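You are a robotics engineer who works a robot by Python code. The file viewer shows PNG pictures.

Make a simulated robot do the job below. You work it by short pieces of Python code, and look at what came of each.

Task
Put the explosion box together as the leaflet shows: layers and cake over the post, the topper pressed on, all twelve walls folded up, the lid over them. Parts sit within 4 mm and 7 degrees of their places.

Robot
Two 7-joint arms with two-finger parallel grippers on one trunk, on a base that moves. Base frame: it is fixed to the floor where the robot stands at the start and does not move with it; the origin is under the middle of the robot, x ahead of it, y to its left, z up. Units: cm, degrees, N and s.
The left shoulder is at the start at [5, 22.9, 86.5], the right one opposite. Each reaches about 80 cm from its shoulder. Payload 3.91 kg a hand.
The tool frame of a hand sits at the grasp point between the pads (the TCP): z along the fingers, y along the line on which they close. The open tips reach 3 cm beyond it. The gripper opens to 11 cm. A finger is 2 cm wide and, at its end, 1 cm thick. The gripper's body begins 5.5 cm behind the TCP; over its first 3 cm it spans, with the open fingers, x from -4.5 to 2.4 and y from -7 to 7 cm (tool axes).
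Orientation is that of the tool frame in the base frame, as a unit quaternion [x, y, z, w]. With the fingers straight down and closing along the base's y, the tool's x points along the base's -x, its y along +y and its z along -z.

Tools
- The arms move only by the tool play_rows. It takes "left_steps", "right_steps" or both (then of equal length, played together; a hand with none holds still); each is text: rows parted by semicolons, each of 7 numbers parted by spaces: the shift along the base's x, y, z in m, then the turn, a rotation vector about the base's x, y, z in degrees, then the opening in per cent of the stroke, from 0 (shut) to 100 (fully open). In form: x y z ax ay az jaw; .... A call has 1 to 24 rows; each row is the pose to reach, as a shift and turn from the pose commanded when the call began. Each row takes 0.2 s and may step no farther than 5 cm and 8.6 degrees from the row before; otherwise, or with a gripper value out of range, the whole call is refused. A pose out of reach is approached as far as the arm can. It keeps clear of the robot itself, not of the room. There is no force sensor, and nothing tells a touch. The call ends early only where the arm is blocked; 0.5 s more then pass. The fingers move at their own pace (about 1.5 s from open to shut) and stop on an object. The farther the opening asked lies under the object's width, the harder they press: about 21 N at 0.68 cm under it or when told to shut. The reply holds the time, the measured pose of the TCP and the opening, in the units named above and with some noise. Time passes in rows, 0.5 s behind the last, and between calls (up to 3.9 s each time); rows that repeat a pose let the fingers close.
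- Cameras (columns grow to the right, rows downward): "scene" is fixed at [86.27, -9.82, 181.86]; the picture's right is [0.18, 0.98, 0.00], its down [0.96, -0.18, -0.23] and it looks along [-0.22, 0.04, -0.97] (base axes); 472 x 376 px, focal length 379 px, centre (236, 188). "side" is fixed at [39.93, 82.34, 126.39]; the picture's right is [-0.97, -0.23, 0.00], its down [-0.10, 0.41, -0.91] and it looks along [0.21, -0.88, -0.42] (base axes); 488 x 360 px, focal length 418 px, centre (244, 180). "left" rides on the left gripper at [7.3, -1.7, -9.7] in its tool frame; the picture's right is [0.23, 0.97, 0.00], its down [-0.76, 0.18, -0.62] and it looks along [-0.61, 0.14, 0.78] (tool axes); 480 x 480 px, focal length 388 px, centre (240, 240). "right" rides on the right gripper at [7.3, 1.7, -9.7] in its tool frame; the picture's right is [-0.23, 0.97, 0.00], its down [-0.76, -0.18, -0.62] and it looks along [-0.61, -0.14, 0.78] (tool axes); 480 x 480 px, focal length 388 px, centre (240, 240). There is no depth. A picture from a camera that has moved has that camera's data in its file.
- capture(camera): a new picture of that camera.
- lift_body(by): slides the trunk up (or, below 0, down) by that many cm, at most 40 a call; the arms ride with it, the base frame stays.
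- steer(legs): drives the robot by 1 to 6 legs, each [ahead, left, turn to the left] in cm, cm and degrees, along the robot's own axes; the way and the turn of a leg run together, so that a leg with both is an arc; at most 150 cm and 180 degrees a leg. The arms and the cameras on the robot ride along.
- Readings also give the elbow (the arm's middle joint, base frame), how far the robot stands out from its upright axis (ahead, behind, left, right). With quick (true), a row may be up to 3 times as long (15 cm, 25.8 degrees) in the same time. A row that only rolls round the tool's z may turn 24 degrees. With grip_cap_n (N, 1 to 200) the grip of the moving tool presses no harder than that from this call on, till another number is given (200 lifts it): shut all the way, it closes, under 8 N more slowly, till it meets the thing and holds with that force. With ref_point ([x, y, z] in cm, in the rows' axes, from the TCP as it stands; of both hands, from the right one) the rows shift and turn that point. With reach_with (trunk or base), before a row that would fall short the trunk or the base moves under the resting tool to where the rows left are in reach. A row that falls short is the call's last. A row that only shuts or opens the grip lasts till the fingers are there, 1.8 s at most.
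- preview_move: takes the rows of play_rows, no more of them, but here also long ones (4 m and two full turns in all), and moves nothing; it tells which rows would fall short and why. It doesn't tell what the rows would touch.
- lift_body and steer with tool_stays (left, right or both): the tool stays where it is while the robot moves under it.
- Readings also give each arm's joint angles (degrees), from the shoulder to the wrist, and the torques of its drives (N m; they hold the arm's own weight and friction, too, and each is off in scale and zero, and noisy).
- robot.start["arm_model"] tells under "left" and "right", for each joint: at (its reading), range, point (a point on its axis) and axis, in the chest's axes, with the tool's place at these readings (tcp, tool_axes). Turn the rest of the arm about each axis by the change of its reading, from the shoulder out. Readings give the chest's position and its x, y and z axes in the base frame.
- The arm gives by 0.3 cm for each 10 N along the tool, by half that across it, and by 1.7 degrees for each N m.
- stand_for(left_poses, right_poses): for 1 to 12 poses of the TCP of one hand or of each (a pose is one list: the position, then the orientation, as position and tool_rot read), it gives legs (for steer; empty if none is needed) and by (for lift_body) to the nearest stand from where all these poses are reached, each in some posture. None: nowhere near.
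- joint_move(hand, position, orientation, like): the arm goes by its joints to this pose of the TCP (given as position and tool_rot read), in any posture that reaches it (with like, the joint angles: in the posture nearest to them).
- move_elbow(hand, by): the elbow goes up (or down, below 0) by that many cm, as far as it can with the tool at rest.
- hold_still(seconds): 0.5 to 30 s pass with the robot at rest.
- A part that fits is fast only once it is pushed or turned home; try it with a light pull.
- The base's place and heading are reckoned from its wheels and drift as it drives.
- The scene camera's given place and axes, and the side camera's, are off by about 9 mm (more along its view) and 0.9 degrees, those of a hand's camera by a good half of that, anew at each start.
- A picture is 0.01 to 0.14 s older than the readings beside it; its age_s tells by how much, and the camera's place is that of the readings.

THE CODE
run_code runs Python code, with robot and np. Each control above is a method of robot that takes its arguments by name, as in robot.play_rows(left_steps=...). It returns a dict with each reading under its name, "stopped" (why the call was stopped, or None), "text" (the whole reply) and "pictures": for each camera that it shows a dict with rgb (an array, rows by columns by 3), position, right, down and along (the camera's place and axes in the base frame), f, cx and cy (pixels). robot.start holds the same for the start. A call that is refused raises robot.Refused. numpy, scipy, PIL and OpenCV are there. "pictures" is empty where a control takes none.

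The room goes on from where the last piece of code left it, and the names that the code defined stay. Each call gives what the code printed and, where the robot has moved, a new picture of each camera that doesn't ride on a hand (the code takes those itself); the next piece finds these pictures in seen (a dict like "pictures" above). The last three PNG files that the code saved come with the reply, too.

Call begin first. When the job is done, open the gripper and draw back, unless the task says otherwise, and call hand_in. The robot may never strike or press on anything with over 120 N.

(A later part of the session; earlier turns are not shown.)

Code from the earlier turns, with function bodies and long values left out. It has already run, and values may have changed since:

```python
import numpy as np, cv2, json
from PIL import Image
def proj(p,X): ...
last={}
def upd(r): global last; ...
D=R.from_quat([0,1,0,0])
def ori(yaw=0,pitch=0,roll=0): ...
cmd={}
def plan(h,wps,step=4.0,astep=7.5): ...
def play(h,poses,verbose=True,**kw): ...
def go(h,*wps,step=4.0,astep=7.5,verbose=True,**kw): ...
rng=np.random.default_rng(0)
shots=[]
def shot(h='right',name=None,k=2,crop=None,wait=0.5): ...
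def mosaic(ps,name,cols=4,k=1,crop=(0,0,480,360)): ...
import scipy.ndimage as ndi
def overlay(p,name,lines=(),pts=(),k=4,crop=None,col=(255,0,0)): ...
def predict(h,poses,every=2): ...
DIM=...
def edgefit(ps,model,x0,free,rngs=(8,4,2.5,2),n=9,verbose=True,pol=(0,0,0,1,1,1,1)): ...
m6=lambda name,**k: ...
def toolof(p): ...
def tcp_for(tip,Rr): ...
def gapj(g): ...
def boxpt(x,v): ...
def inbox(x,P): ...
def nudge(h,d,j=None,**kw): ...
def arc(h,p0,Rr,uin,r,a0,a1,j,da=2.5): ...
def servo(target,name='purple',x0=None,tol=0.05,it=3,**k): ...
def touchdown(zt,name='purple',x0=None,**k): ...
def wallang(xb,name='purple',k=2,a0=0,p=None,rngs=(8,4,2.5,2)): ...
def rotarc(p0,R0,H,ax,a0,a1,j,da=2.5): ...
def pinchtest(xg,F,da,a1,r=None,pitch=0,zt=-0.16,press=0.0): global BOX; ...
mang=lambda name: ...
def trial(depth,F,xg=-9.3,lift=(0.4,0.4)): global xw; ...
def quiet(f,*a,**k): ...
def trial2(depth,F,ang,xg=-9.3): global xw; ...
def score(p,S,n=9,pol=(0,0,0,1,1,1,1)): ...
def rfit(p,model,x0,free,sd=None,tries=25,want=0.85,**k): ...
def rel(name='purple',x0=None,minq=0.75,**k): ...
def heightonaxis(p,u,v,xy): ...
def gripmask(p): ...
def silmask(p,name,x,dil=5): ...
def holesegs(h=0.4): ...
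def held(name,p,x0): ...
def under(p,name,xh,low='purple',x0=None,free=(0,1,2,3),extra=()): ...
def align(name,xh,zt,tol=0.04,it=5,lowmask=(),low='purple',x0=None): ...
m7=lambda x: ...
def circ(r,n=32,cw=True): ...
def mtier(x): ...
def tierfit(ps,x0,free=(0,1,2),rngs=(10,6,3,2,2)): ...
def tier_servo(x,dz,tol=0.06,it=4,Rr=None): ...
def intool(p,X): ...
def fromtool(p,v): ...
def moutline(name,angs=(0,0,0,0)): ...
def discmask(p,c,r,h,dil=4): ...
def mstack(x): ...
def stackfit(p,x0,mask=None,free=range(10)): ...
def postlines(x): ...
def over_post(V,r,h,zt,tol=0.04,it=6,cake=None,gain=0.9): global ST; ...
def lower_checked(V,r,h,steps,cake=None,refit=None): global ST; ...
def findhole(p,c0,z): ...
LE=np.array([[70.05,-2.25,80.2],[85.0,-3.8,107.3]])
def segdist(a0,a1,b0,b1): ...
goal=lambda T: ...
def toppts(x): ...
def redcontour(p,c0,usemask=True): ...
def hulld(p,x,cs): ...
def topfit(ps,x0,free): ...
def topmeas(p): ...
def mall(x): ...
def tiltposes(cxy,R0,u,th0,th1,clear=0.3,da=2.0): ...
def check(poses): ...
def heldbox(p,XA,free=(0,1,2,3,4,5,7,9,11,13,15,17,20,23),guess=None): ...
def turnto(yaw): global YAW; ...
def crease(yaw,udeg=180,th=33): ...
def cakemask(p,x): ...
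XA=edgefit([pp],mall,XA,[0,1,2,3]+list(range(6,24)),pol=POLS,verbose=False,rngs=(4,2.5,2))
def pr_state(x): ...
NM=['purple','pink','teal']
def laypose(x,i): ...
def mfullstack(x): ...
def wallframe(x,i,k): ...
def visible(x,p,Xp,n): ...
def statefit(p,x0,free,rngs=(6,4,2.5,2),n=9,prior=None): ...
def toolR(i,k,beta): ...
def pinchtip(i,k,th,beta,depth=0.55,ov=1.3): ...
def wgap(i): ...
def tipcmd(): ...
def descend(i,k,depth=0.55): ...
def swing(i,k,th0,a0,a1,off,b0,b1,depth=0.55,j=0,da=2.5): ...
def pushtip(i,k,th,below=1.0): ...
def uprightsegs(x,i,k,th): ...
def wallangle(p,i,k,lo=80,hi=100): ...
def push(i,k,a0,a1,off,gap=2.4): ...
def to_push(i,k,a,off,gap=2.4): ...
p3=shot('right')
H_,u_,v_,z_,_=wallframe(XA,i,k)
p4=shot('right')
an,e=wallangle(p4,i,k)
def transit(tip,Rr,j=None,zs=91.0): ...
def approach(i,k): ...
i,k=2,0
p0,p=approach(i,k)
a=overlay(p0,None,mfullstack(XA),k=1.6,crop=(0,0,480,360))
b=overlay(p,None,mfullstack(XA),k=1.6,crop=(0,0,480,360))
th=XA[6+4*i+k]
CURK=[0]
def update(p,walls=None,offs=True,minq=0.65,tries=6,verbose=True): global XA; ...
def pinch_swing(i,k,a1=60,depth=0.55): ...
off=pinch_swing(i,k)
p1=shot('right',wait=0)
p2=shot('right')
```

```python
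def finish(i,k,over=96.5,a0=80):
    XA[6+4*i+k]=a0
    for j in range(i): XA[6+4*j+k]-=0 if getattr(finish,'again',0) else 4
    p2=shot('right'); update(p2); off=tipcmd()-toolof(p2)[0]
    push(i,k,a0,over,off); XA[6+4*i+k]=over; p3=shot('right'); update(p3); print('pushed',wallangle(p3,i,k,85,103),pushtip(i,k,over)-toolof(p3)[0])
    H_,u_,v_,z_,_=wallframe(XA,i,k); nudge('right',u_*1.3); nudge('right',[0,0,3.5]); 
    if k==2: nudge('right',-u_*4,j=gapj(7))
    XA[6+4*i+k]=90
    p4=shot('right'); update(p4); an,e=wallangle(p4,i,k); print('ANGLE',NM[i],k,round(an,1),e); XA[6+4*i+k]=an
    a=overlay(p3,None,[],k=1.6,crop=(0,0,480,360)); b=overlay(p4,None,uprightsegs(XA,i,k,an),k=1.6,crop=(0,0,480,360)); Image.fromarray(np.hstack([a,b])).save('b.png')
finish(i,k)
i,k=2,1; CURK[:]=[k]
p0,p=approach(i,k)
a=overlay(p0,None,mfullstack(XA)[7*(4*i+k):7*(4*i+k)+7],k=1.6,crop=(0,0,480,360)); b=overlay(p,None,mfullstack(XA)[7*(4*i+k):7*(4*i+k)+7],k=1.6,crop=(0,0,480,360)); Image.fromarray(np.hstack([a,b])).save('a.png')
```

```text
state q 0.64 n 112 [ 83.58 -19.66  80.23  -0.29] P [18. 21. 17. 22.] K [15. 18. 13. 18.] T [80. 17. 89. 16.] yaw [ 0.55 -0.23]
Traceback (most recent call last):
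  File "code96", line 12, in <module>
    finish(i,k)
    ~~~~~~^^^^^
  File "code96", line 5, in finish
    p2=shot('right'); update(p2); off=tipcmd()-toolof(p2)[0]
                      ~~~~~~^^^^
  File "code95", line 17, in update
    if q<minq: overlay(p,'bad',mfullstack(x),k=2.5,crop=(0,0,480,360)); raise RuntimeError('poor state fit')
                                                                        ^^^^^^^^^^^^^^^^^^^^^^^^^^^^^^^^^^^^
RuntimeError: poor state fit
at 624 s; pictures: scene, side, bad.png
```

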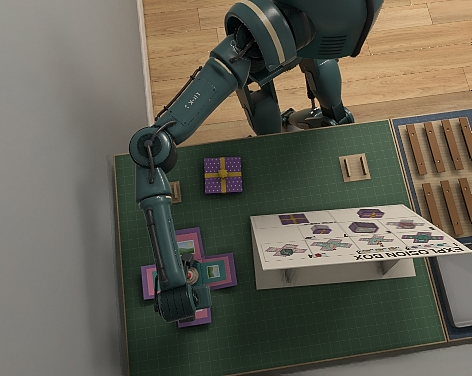

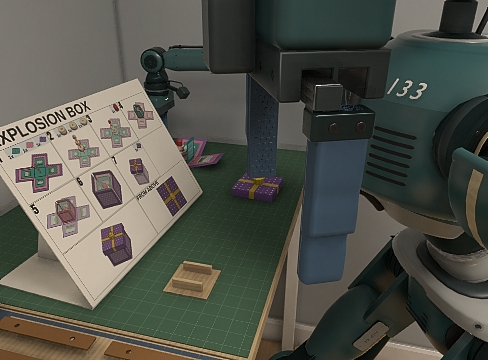

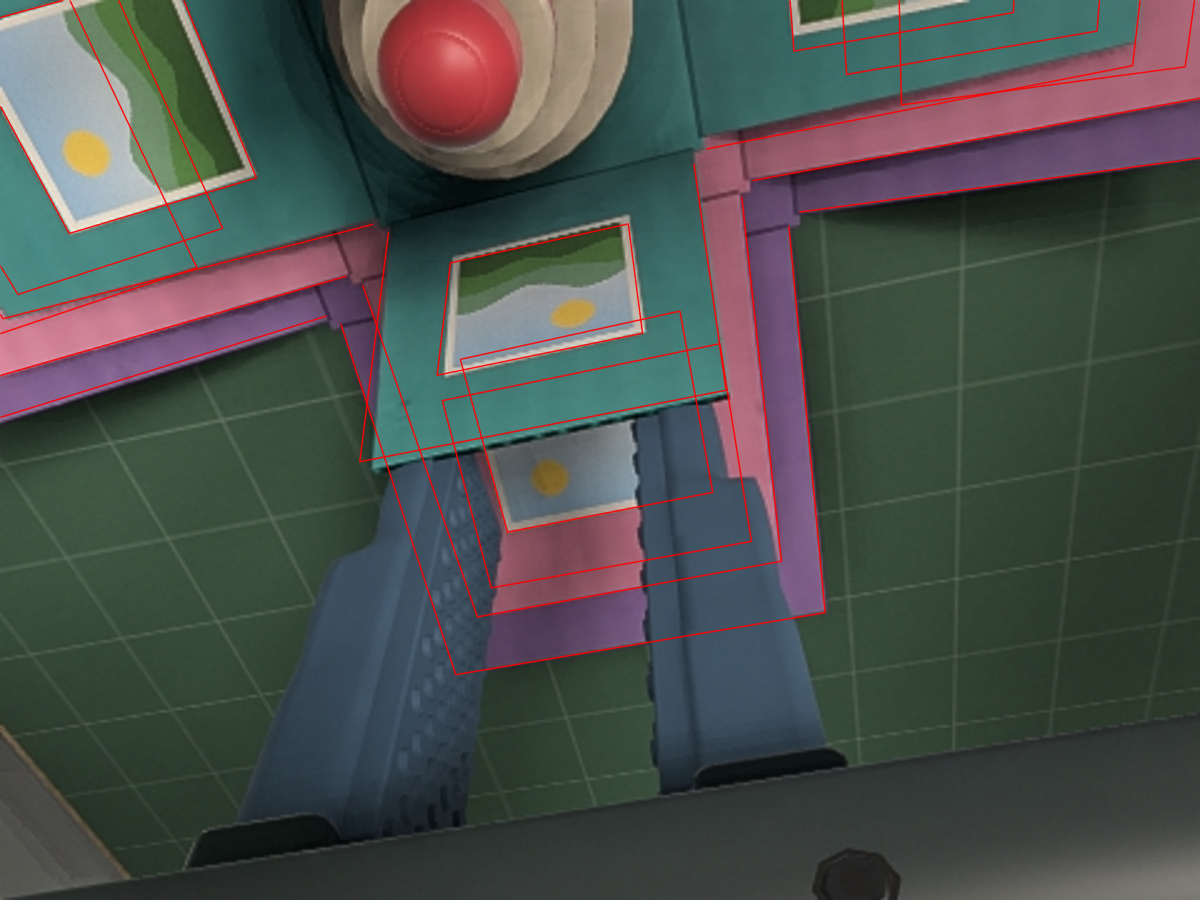

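```python
def update(p,walls=None,minq=0.65,tries=8,verbose=True,want=0.8):
    global XA
    best=None; walls=CURK if walls is None else walls
    for t_ in range(tries):
        x0=XA.copy()
        if t_: x0[:3]+=rng.normal(size=3)*[.15,.15,.12]; x0[[20,23]]+=rng.normal(size=2)*[.7,1.2]
        x,q,nv=statefit(p,x0,[0,1,2,3,20,23],rngs=(10,7,4) if t_%2==0 else (6,4,3))
        free=[0,1,2,3]+[j for j in range(6,18) if XA[j]<50 and (j-6)%4 in walls]+[20,23]
        free+=[j for i_ in(1,2) for j in(15+3*i_,16+3*i_) if (XA[6+4*i_:10+4*i_]<50).sum()>=2]
        x,q,nv=statefit(p,x,free,rngs=(7,4,2.5,2))
        if best is None or q>best[1]: best=(x,q,nv)
        if q>want: break
    x,q,nv=best
    if verbose: print('state q %.2f n %d'%(q,nv),x[:4],'P',x[6:10].round(0),'K',x[10:14].round(0),'T',x[14:18].round(0),'off',x[18:])
    if q<minq: overlay(p,'bad',mfullstack(x),k=2.5,crop=(0,0,480,360)); raise RuntimeError('poor state fit')
    XA=x; return q
finish.again=1; finish(2,0); finish.again=0
```

```text
state q 0.97 n 105 [ 83.65 -19.67  80.18  -0.03] P [17. 21. 17. 22.] K [15. 18. 13. 18.] T [80. 17. 89. 16.] off [-0.02 -0.08  0.32 -0.12  0.02  0.6 ]
state q 0.97 n 148 [ 83.7  -19.61  80.06  -0.21] P [17. 21. 17. 22.] K [15. 18. 13. 18.] T [96. 17. 89. 16.] off [-0.01 -0.09  0.4  -0.11  0.03  0.77]
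pushed (np.float64(95.39999999999941), np.float32(14.52862)) [ 0.02 -0.01 -0.03]
state q 0.95 n 167 [ 83.74 -19.6   80.16  -0.01] P [17. 21. 17. 22.] K [15. 18. 13. 18.] T [90. 17. 89. 16.] off [-0.02 -0.07  0.31 -0.12  0.03  0.71]
ANGLE teal 0 87.7 14.178055
at 628 s; pictures: scene, side, b.png
```

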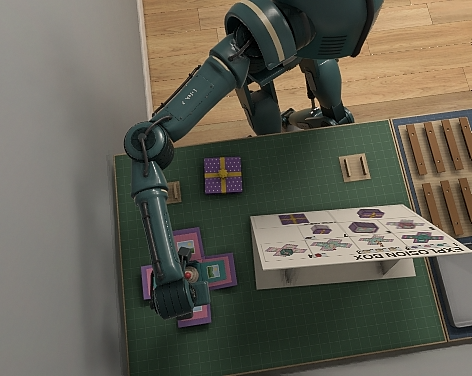

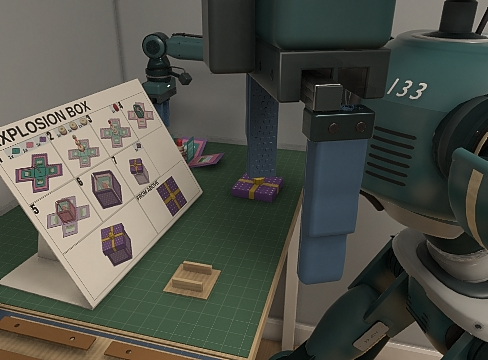

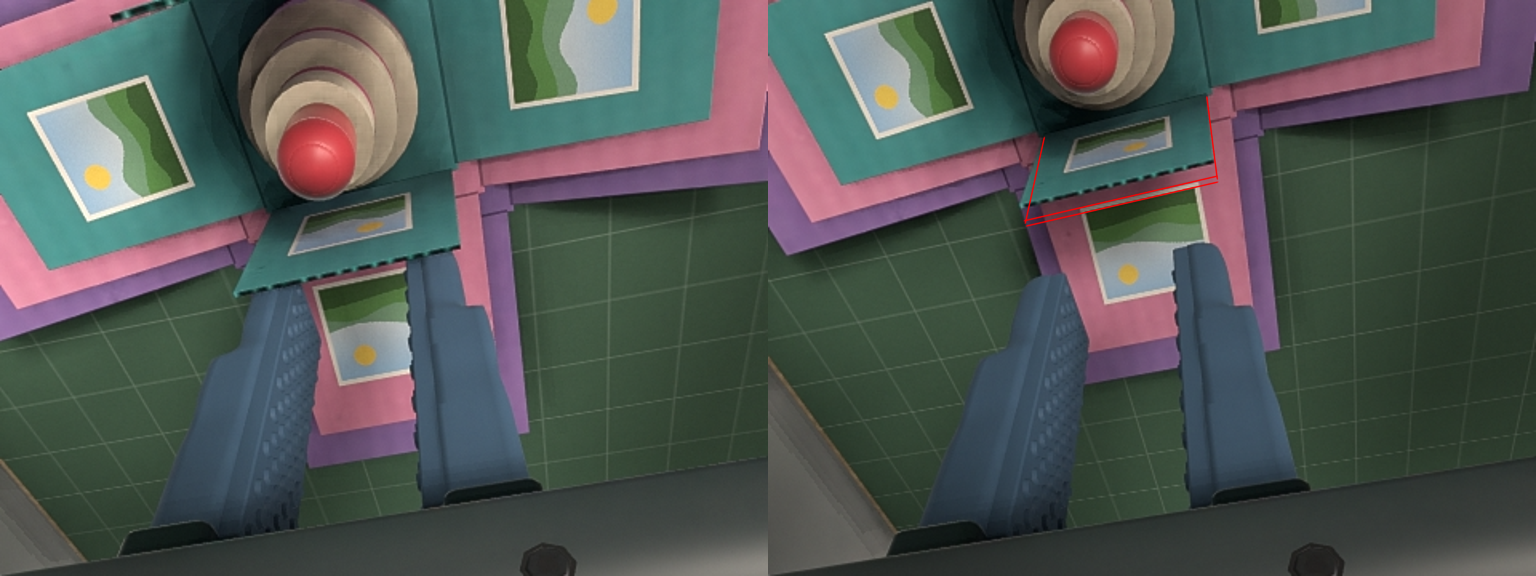

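```python
def wallangle(p,i,k,lo=80,hi=100):
    im=p['rgb'].astype(np.float32).max(2); m=gripmask(p); A=np.arange(lo,hi,0.1); E=[]; t=np.linspace(.03,.97,160)[:,None]
    for a in A:
        S=uprightsegs(XA,i,k,a)[:2].mean(0); uv=proj(p,S[0]*(1-t)+S[1]*t)
        ok=(uv>3).all(1)&(uv<477).all(1); ok[ok]&=m[uv[ok,1].astype(int),uv[ok,0].astype(int)]>0
        if ok.sum()<40: E.append(0); continue
        g=cv2.remap(im,(uv[:,0]-.5).astype(np.float32)[None],(uv[:,1]-.5).astype(np.float32)[None],cv2.INTER_LINEAR)[0]
        hp=ndi.gaussian_filter1d(g,1)-ndi.gaussian_filter1d(g,6); E.append(np.percentile(np.abs(hp[ok]),55))
    E=ndi.gaussian_filter1d(np.array(E,float),2); return round(float(A[E.argmax()]),1),round(float(E.max()),1)
print(wallangle(shots[-1],2,0)); XA[14]=wallangle(shots[-1],2,0)[0]
i,k=2,1; CURK[:]=[k]
def show_wall(p0,p,i,k):
    S=mfullstack(XA)[7*(4*i+k):7*(4*i+k)+7]; a=overlay(p0,None,[],k=1.6,crop=(0,0,480,360)); b=overlay(p,None,S,k=1.6,crop=(0,0,480,360)); Image.fromarray(np.hstack([a,b])).save('c.png')
p0,p=approach(i,k); show_wall(p0,p,i,k)
```

```text
(91.7, 16.8)
right at [ 83.42 -11.89  91.43] err [-0.11  0.13 -0.02] [-0.2   0.18  0.05] gap 5.96 q [70.5, 88.4, -70.2, 83.6, 98.7, -87.1, -70.2]
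state q 0.91 n 133 [ 83.77 -19.59  80.17   0.14] P [17. 22. 17. 22.] K [15. 18. 13. 18.] T [92. 16. 89. 16.] off [-0.04 -0.03 -0.01 -0.12  0.05  0.49]
right at [ 83.65 -11.87  86.57] err [ 0.08 -0.09  0.02] [-0.31 -0.17 -0.  ] gap 5.96 q [64.5, 88.3, -73.9, 80.1, 106.5, -76.3, -76.5]
state q 0.88 n 102 [ 83.71 -19.54  80.03   0.21] P [17. 22. 17. 22.] K [15. 18. 13. 18.] T [92. 17. 89. 16.] off [-0.06 -0.01 -0.14 -0.14  0.11  0.32]
at 635 s; pictures: scene, side, c.png
```

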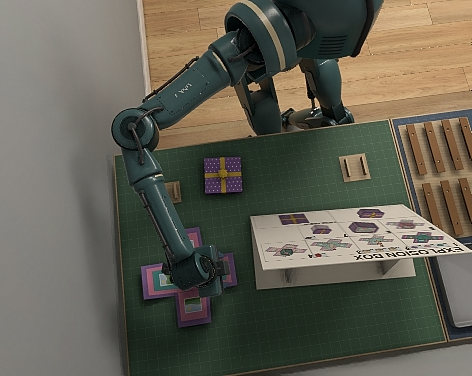

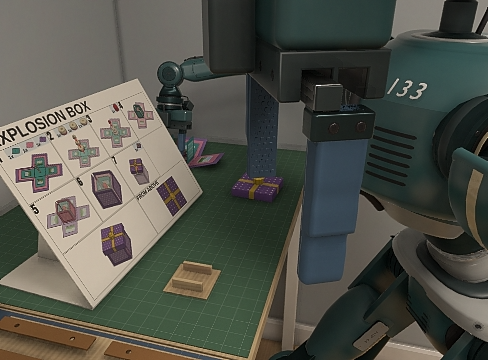

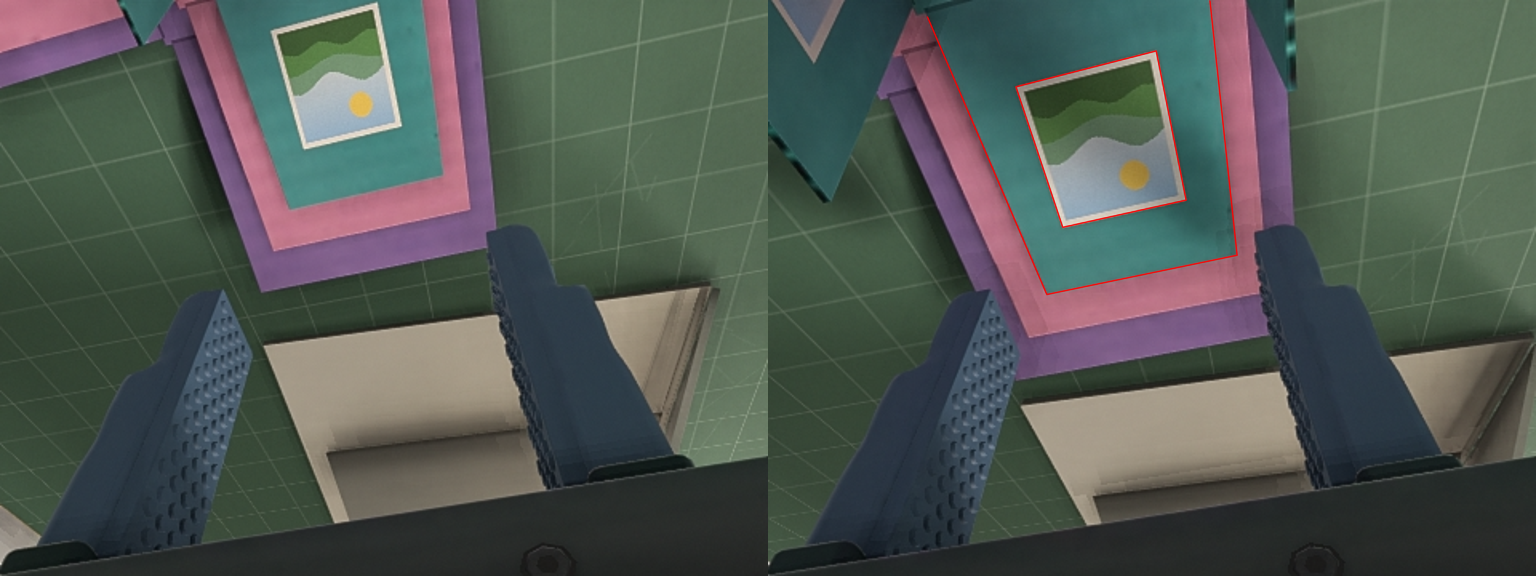

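```python
def foldrest(i,k,over=96.5,depth=0.55):
    off=pinch_swing(i,k,depth=depth); to_push(i,k,50,off); push(i,k,50,80,off); finish(i,k,over)
foldrest(2,1,96)
```

```text
state q 0.88 n 102 [ 83.66 -19.57  80.24   0.25] P [17. 23. 17. 22.] K [15. 19. 13. 18.] T [92. 17. 89. 16.] off [-0.05  0.03 -0.13 -0.13  0.13  0.38]
state q 0.91 n 99 [ 83.64 -19.65  80.27   0.2 ] P [17. 23. 17. 22.] K [15. 19. 13. 18.] T [92. 17. 89. 16.] off [-0.05  0.06 -0.1  -0.12  0.13  0.43]
descended; tip error [ 0.05 -0.02  0.14]
gaps [5.05, 5.05, 5.05]
state q 0.92 n 79 [ 83.66 -19.4   80.19   0.12] P [17. 18. 17. 22.] K [15. 16. 13. 18.] T [92. 80. 89. 16.] off [ 0.   -0.04  0.14 -0.12  0.13  0.43]
state q 0.91 n 95 [ 83.73 -19.49  80.23  -0.01] P [17. 17. 17. 22.] K [15. 15. 13. 18.] T [92. 96. 89. 16.] off [ 0.01 -0.03  0.13 -0.12  0.13  0.43]
pushed (87.3, 5.6) [-0.09  0.02 -0.01]
state q 0.95 n 118 [ 83.57 -19.44  80.07   0.04] P [17. 18. 17. 22.] K [15. 15. 13. 18.] T [92. 90. 89. 16.] off [-0.01 -0.04  0.15 -0.12  0.13  0.43]
ANGLE teal 1 89.3 5.2
at 656 s; pictures: scene, side, a.png, b.png
```

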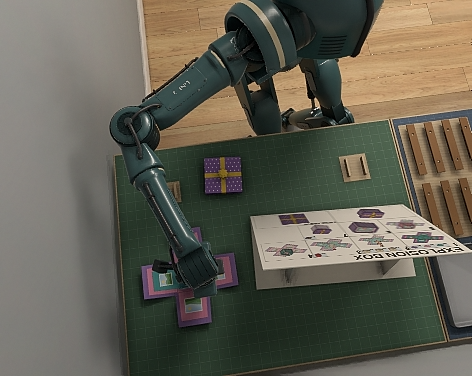

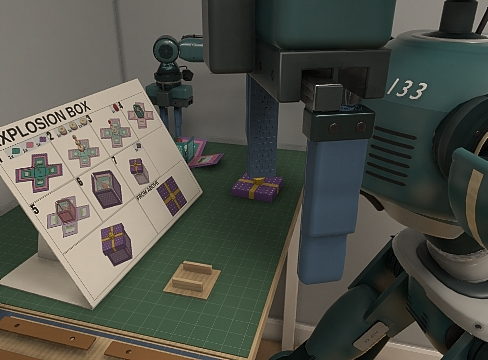

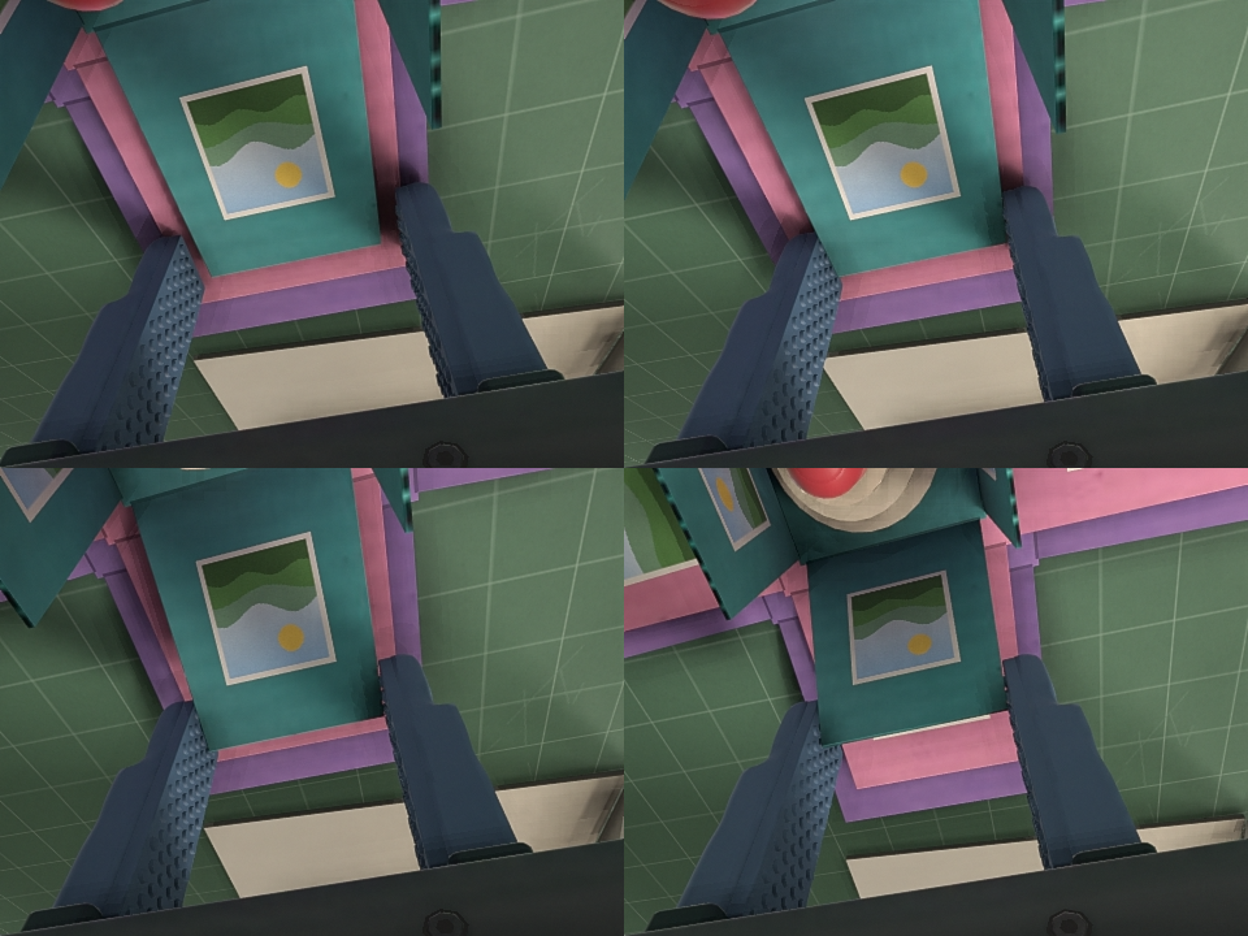

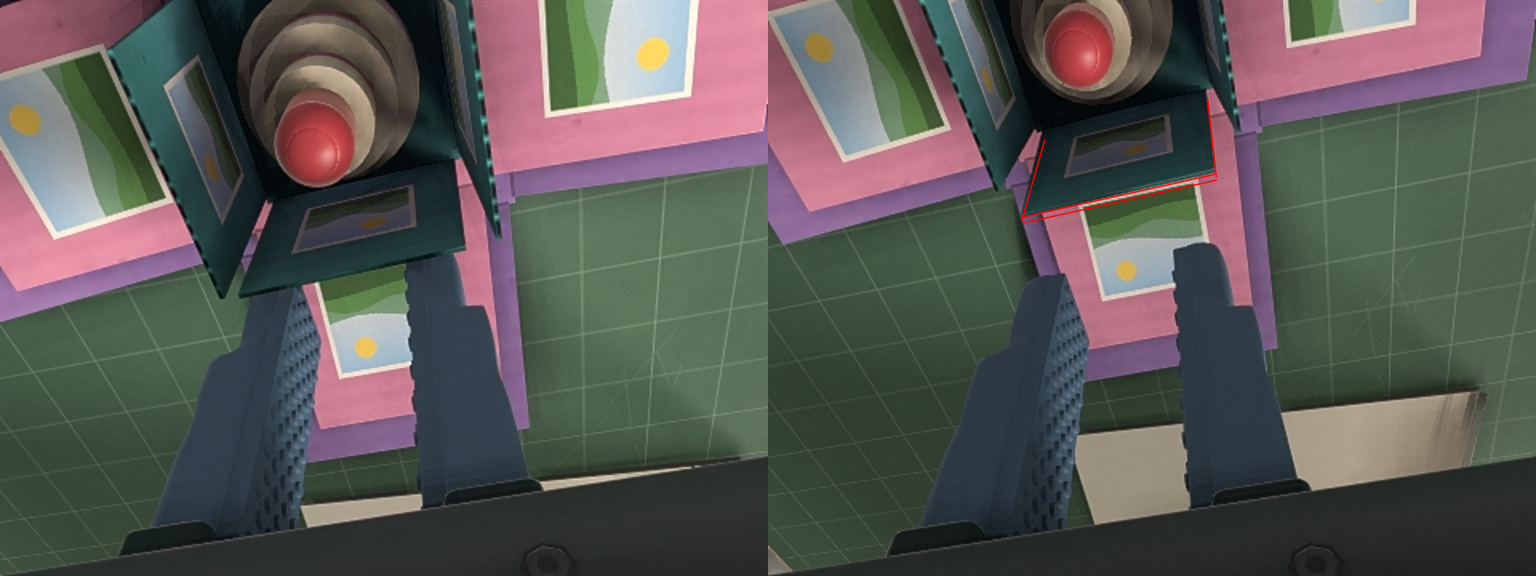

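```python
XA[15]=90.5
i,k=2,3; CURK[:]=[k]
p0,p=approach(i,k); show_wall(p0,p,i,k)
foldrest(2,3,96)
```

```text
right at [ 83.52 -26.92  91.39] err [ 0.01 -0.04 -0.07] [0.21 0.06 0.18] gap 5.98 q [58.7, 91.4, -60.0, 70.8, 81.6, -89.8, 94.9]
state q 0.87 n 127 [ 83.59 -19.82  80.1   -1.05] P [17. 18. 17. 17.] K [15. 15. 13. 18.] T [92. 90. 89. 17.] off [-0.05  0.18  1.23 -0.12  0.13  1.96]
right at [ 83.62 -27.4   86.67] err [ 0.03 -0.04  0.12] [0.26 0.24 0.12] gap 5.98 q [53.7, 89.9, -64.1, 73.0, 76.3, -82.8, 100.0]
state q 0.95 n 102 [ 83.46 -19.89  80.17   0.04] P [17. 18. 17. 19.] K [15. 15. 13. 19.] T [92. 90. 89. 17.] off [-0.04  0.19  0.15 -0.12  0.13  0.93]
state q 0.95 n 100 [ 83.48 -19.81  80.16   0.  ] P [17. 18. 17. 19.] K [15. 15. 13. 19.] T [92. 90. 89. 17.] off [-0.05  0.2   0.23 -0.12  0.13  0.92]
descended; tip error [ 0.   -0.08  0.1 ]
gaps [5.06, 5.06, 5.06]
state q 0.85 n 73 [ 83.4  -19.88  80.19   1.56] P [17. 18. 17. 13.] K [15. 15. 13. 13.] T [92. 90. 89. 80.] off [ 0.04  0.09 -0.56 -0.12  0.13  0.92]
state q 0.94 n 95 [ 83.62 -19.73  80.21   0.52] P [17. 18. 17. 15.] K [15. 15. 13. 13.] T [92. 90. 89. 96.] off [-0.05 -0.06  0.47 -0.12  0.13  0.92]
pushed (85.0, 6.6) [-0.    0.14 -0.  ]
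state q 0.91 n 128 [ 83.51 -19.78  80.14   0.53] P [17. 18. 17. 15.] K [15. 15. 13. 13.] T [92. 90. 89. 90.] off [-0.05 -0.05  0.42 -0.12  0.13  0.92]
ANGLE teal 3 86.0 4.8
at 684 s; pictures: scene, side, c.png, a.png, b.png
```

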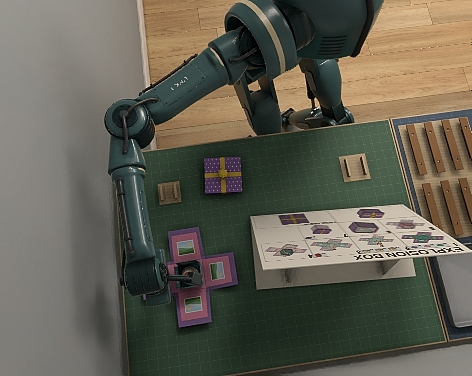

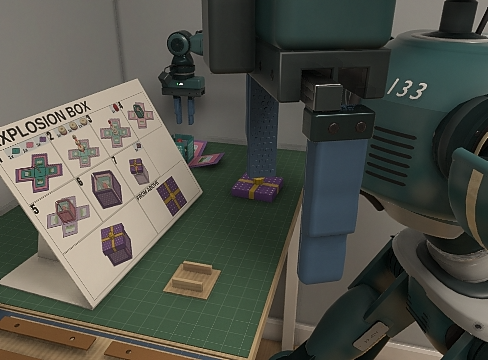

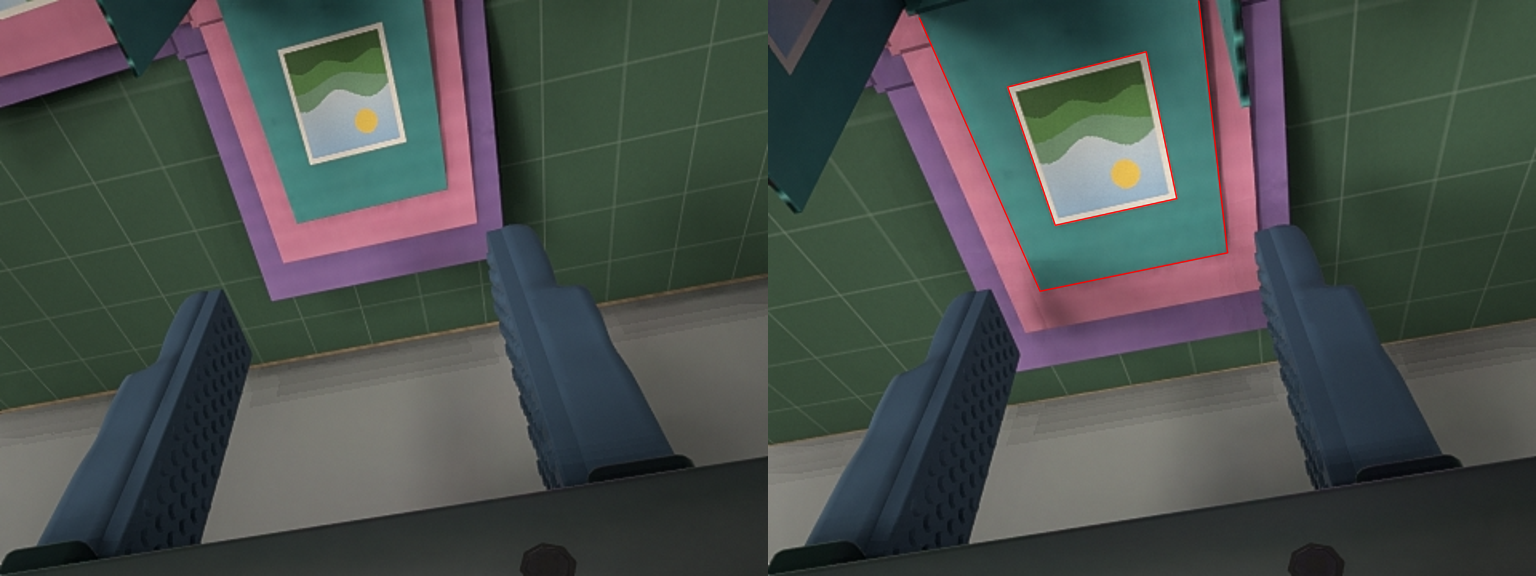

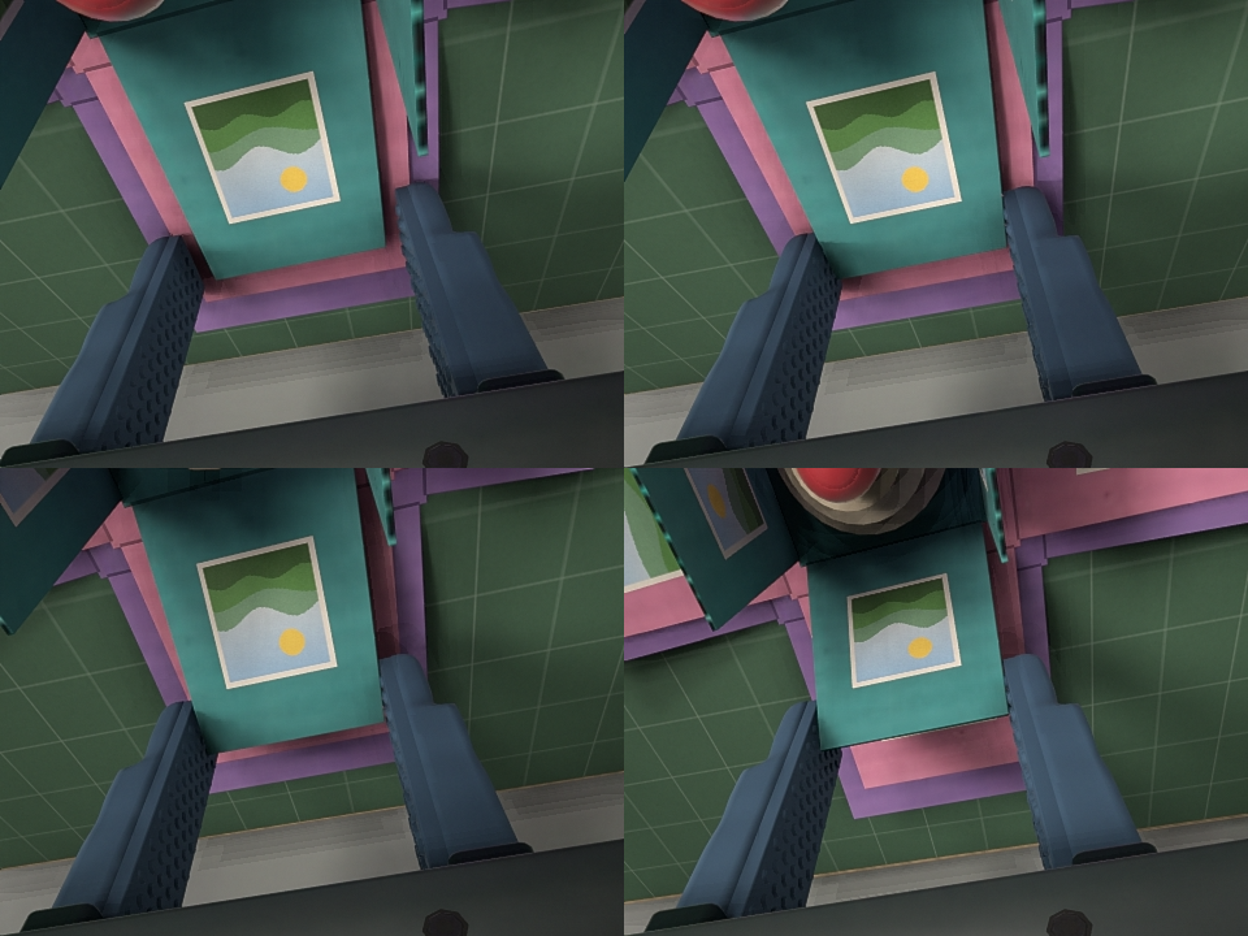

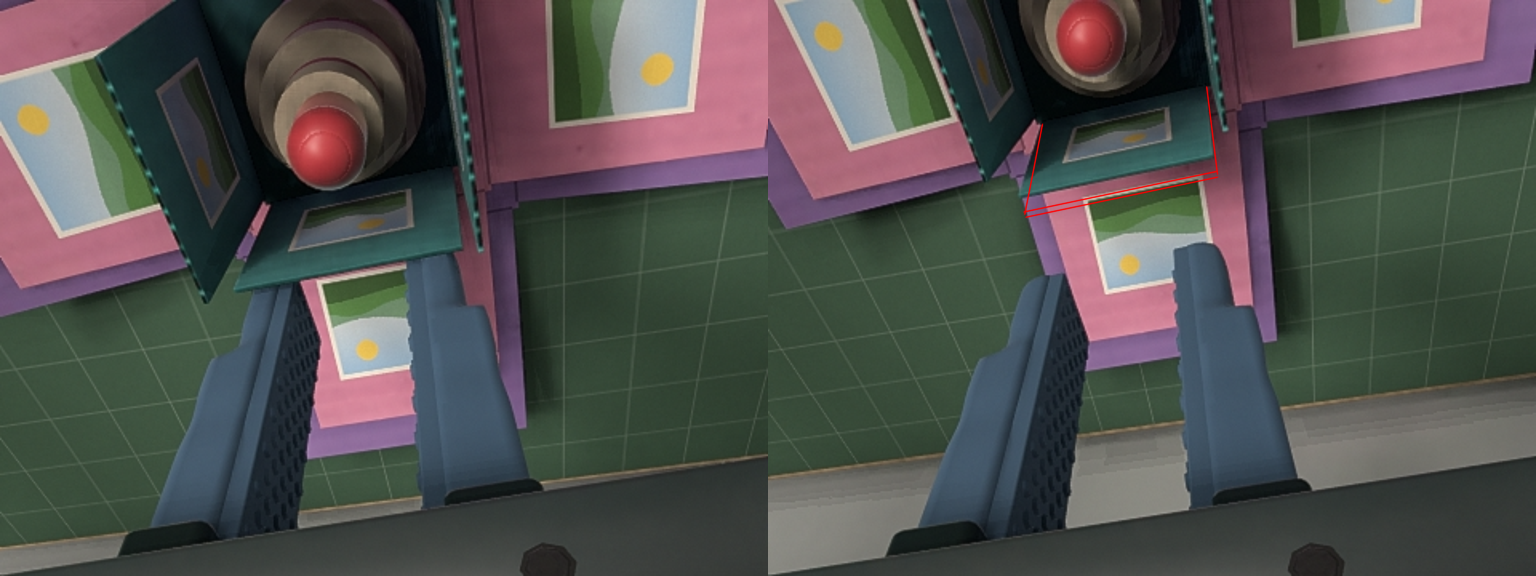

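```python
XA[17]=91
import inspect
print(np.round(XA,2))
p=shot('right','a.png',2)
```

```text
[ 83.51 -19.78  80.14   0.53   0.     0.    17.4   17.62  17.    15.35  14.96  15.23  13.    13.14  91.7   90.5   89.    91.    -0.05  -0.05   0.42
  -0.12   0.13   0.92]
at 685 s; pictures: scene, side, a.png.png
```

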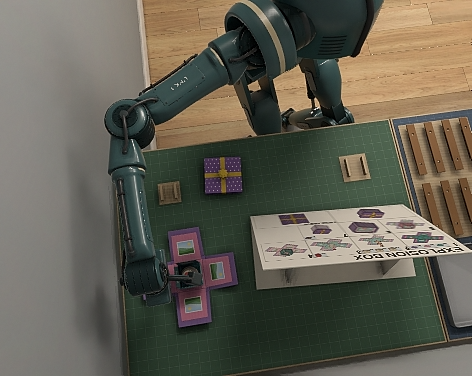

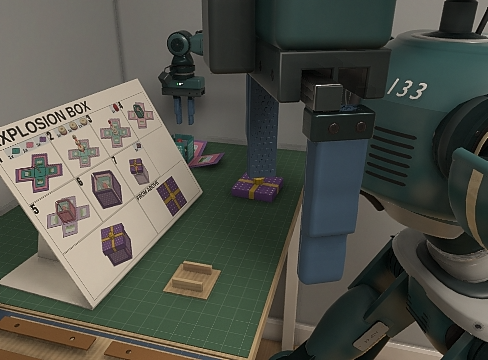

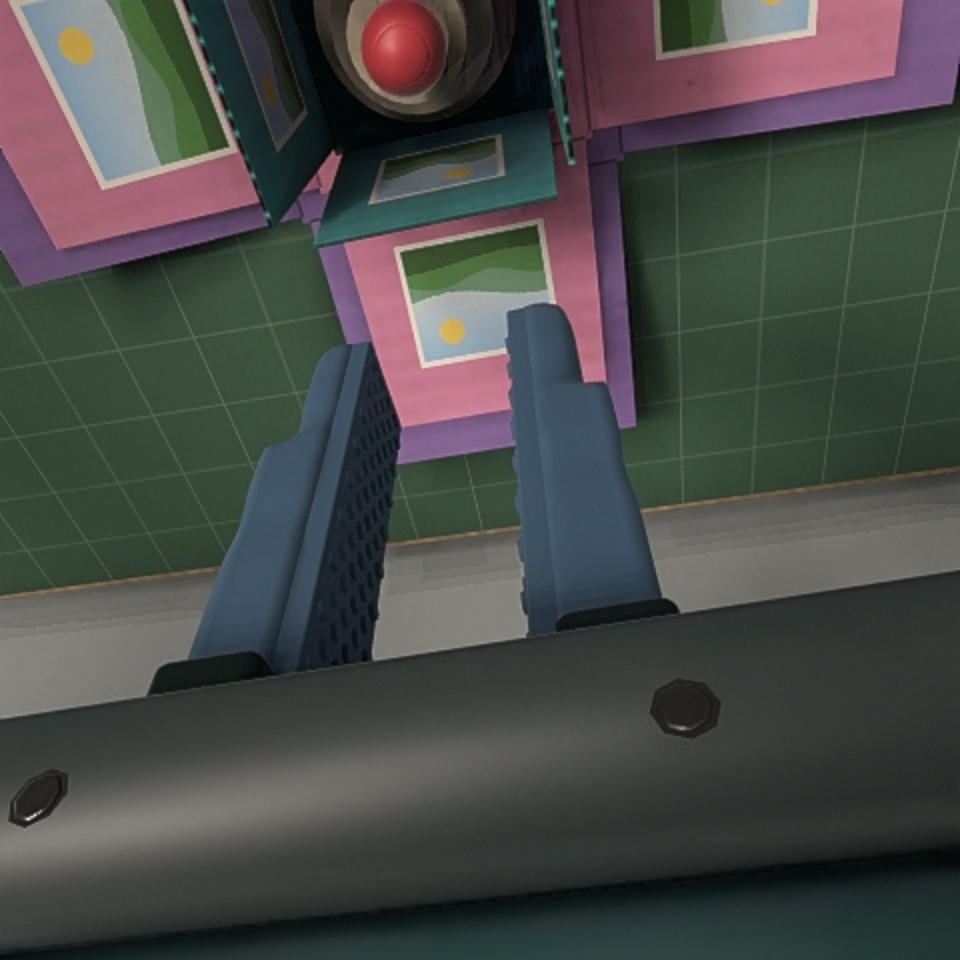

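```python
i,k=1,3; CURK[:]=[k]; p0,p=approach(i,k); show_wall(p0,p,i,k)
```

```text
right at [ 83.47 -29.05  91.65] err [-0.15  0.02  0.18] [0.02 0.16 0.25] gap 7.57 q [54.9, 91.6, -56.3, 65.9, 83.4, -89.1, 89.1]
state q 0.89 n 85 [ 83.38 -19.55  80.1    0.79] P [17. 18. 17. 16.] K [15. 15. 13. 13.] T [92. 90. 89. 91.] off [ 0.01 -0.06  0.03 -0.12  0.13  0.92]
right at [ 83.4  -29.12  86.28] err [-0.13 -0.04  0.07] [-0.03 -0.1  -0.23] gap 7.57 q [49.4, 90.5, -61.1, 68.3, 81.3, -80.0, 94.9]
state q 0.99 n 82 [ 83.33 -19.62  80.12   0.75] P [17. 18. 17. 16.] K [15. 15. 13. 14.] T [92. 90. 89. 91.] off [-0.01 -0.1   0.21 -0.12  0.13  0.92]
at 688 s; pictures: scene, side, c.png
```

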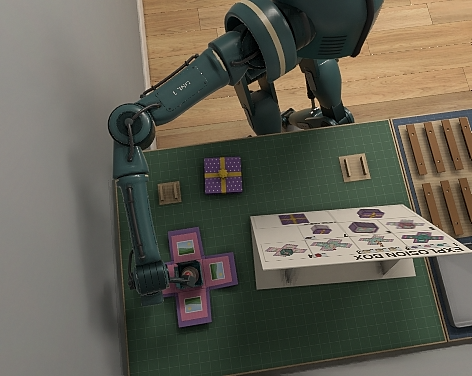

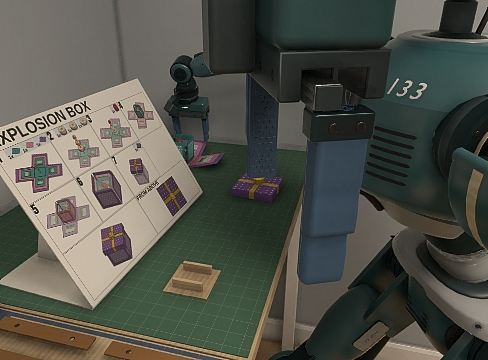

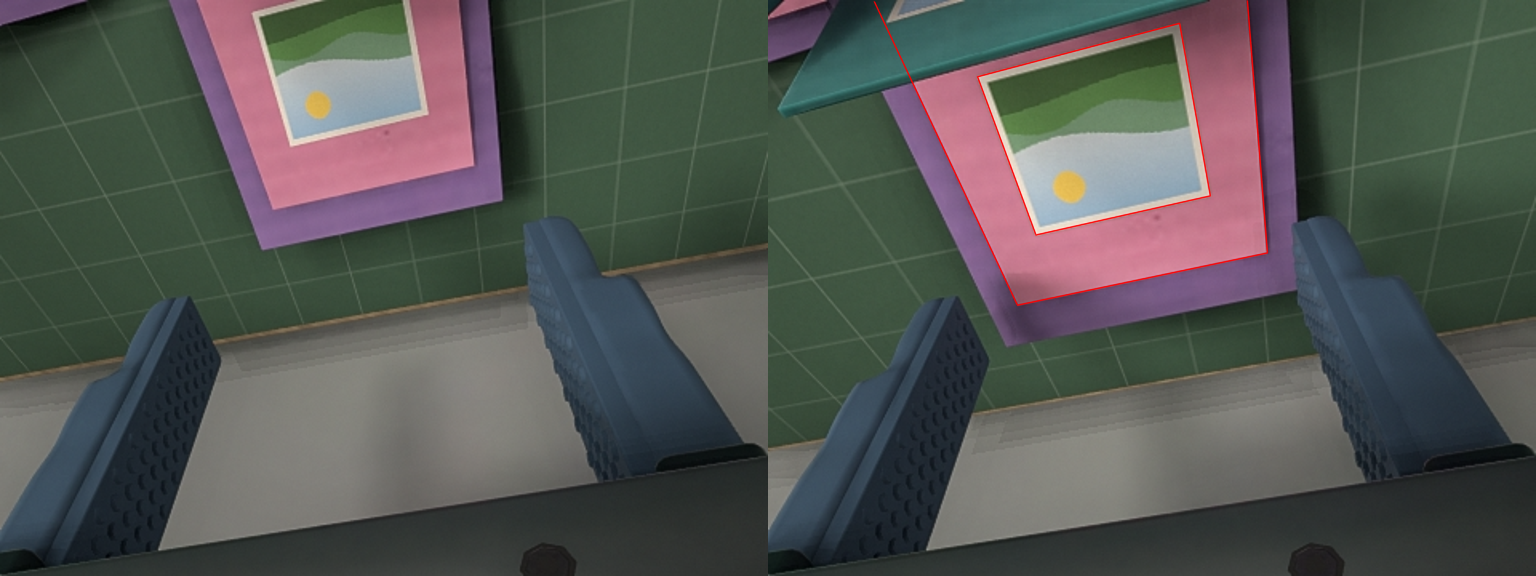

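```python
off=pinch_swing(i,k,depth=0.55)
```

```text
state q 0.99 n 82 [ 83.53 -19.65  80.12   0.53] P [17. 18. 17. 16.] K [15. 15. 13. 14.] T [92. 90. 89. 91.] off [-0.02 -0.1   0.25 -0.12  0.13  0.92]
descended; tip error [0.12 0.05 0.03]
gaps [6.66, 6.66, 6.66]
at 698 s; pictures: scene, side, a.png
```

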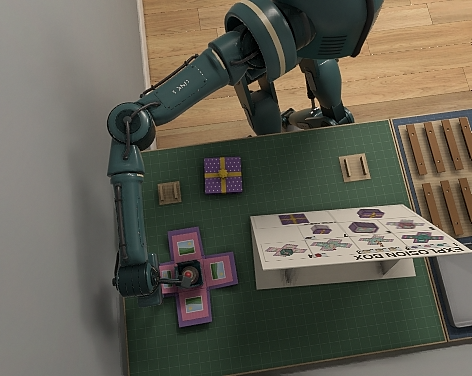

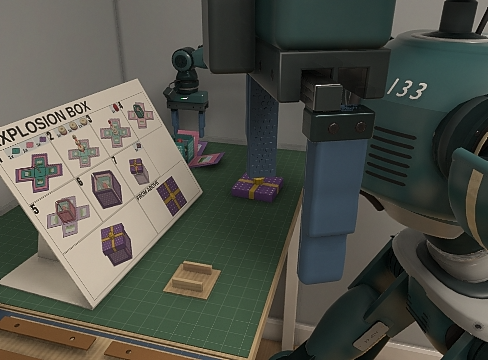

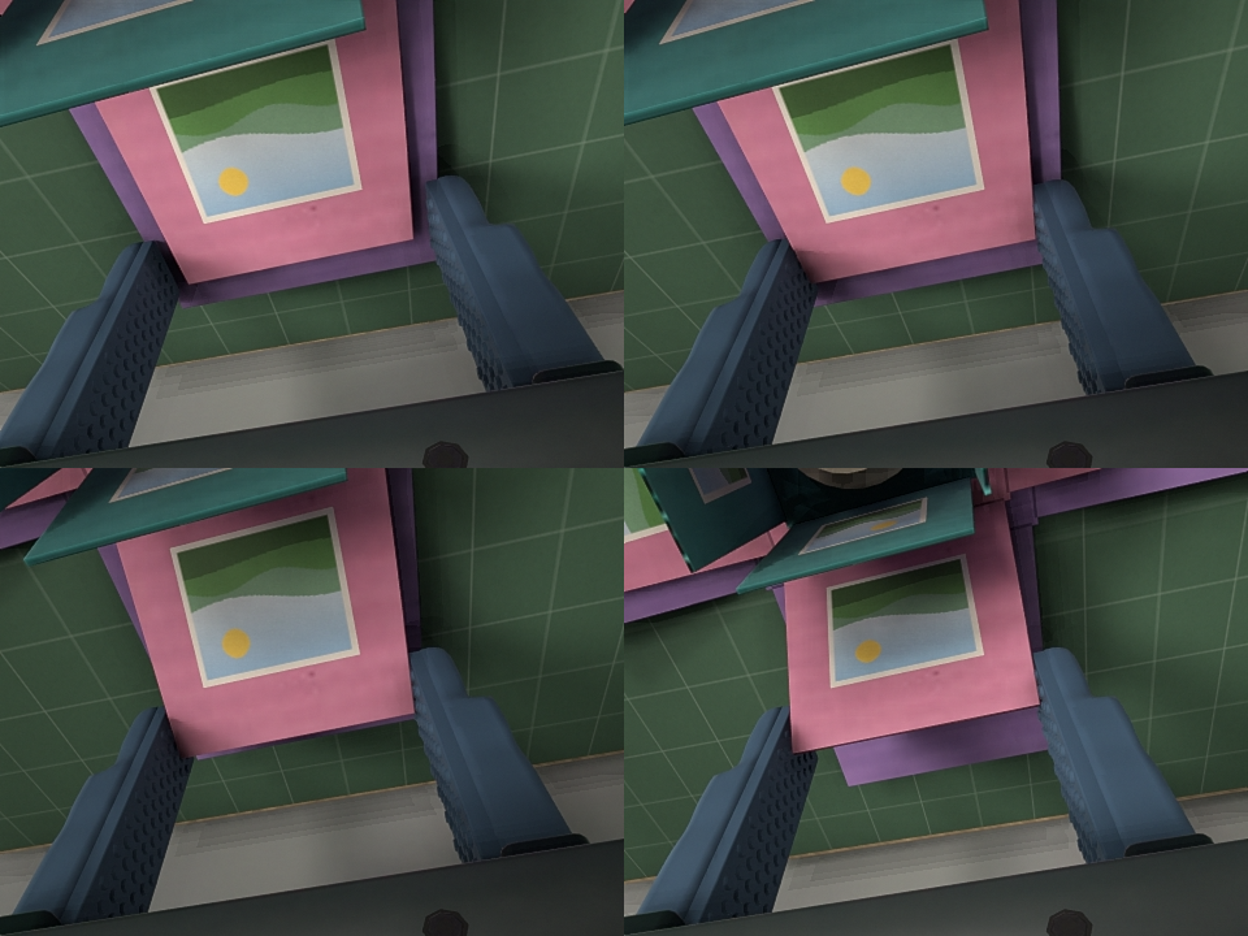

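```python
to_push(i,k,50,off); push(i,k,50,80,off); finish(i,k,96)
```

```text
state q 0.92 n 53 [ 83.42 -19.67  80.21   0.85] P [17. 18. 17. 12.] K [15. 15. 13. 80.] T [92. 90. 89. 91.] off [-0.    0.12  0.33 -0.12  0.13  0.92]
state q 0.92 n 79 [ 83.49 -19.8   80.23   0.76] P [17. 18. 17. 11.] K [15. 15. 13. 96.] T [92. 90. 89. 91.] off [-0.04  0.1   0.37 -0.12  0.13  0.92]
pushed (91.7, 5.5) [-0.11  0.08 -0.02]
state q 0.90 n 91 [ 83.53 -19.8   80.22   0.75] P [17. 18. 17. 12.] K [15. 15. 13. 90.] T [92. 90. 89. 91.] off [-0.02  0.12  0.34 -0.12  0.13  0.92]
ANGLE pink 3 84.2 5.7
at 709 s; pictures: scene, side, b.png
```

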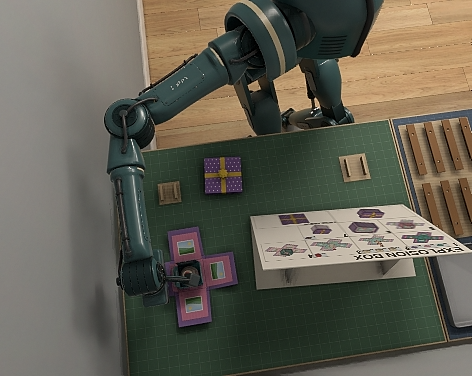

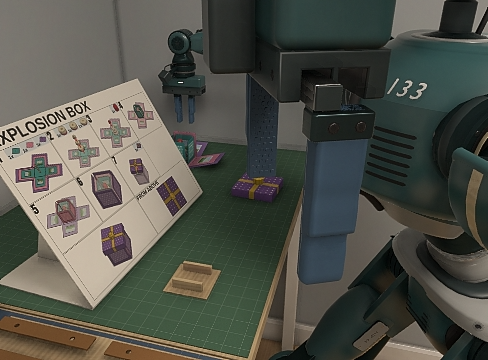

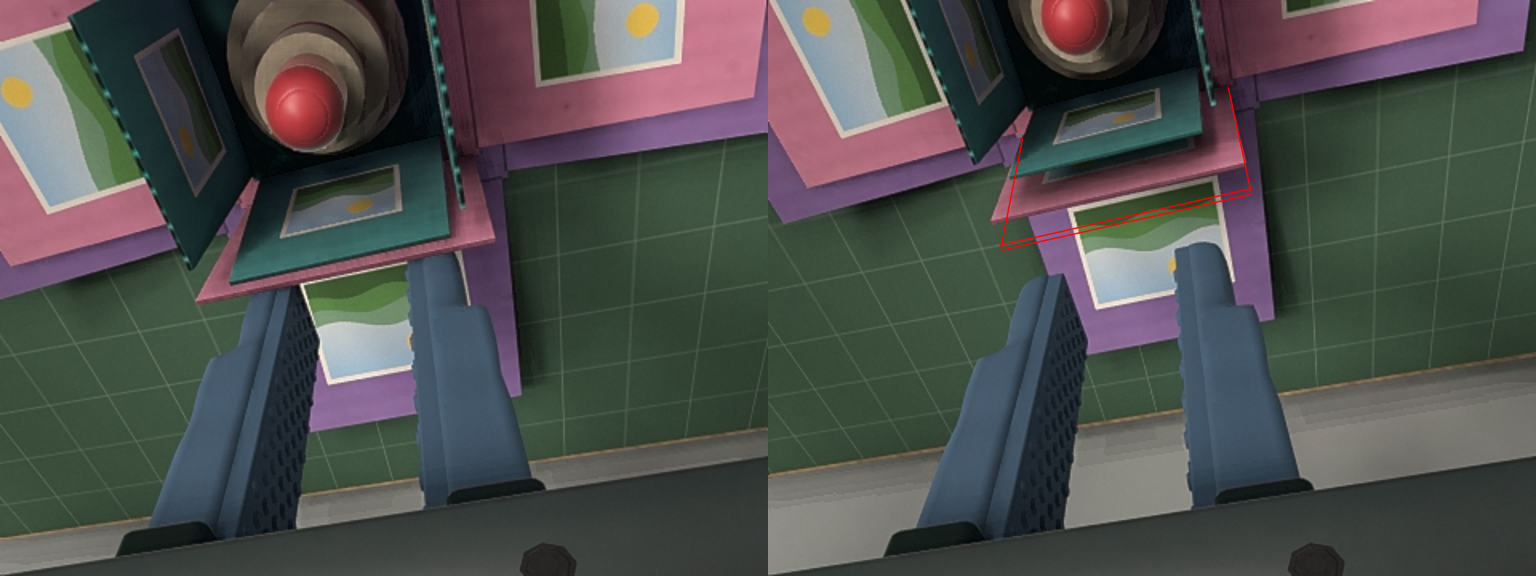

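```python
def ang_from_px(p,i,k,px,which=1):
    A=np.arange(75,105,0.1); out=[]
    for q in px:
        ds=[]
        for a in A:
            S=uprightsegs(XA,i,k,a)[which]; uv=proj(p,S); t=uv[1]-uv[0]; t/=np.linalg.norm(t); ds.append(abs(np.cross(t,np.array(q)-uv[0])))
        out.append(round(A[np.argmin(ds)],1))
    return out
p=shots[-1]
print(ang_from_px(p,1,3,[(140,138),(299.4,102.5)]))
print(ang_from_px(shots[-2],1,3,[(197/1.6,303/1.6),(494/1.6,242/1.6)]))
overlay(p,'a',np.concatenate([uprightsegs(XA,1,3,90.5),uprightsegs(XA,2,3,91)]),k=4,crop=(100,20,350,180))
```

```text
[np.float64(90.9), np.float64(90.5)]
[np.float64(96.7), np.float64(96.3)]
at 709 s; pictures: a.png
```

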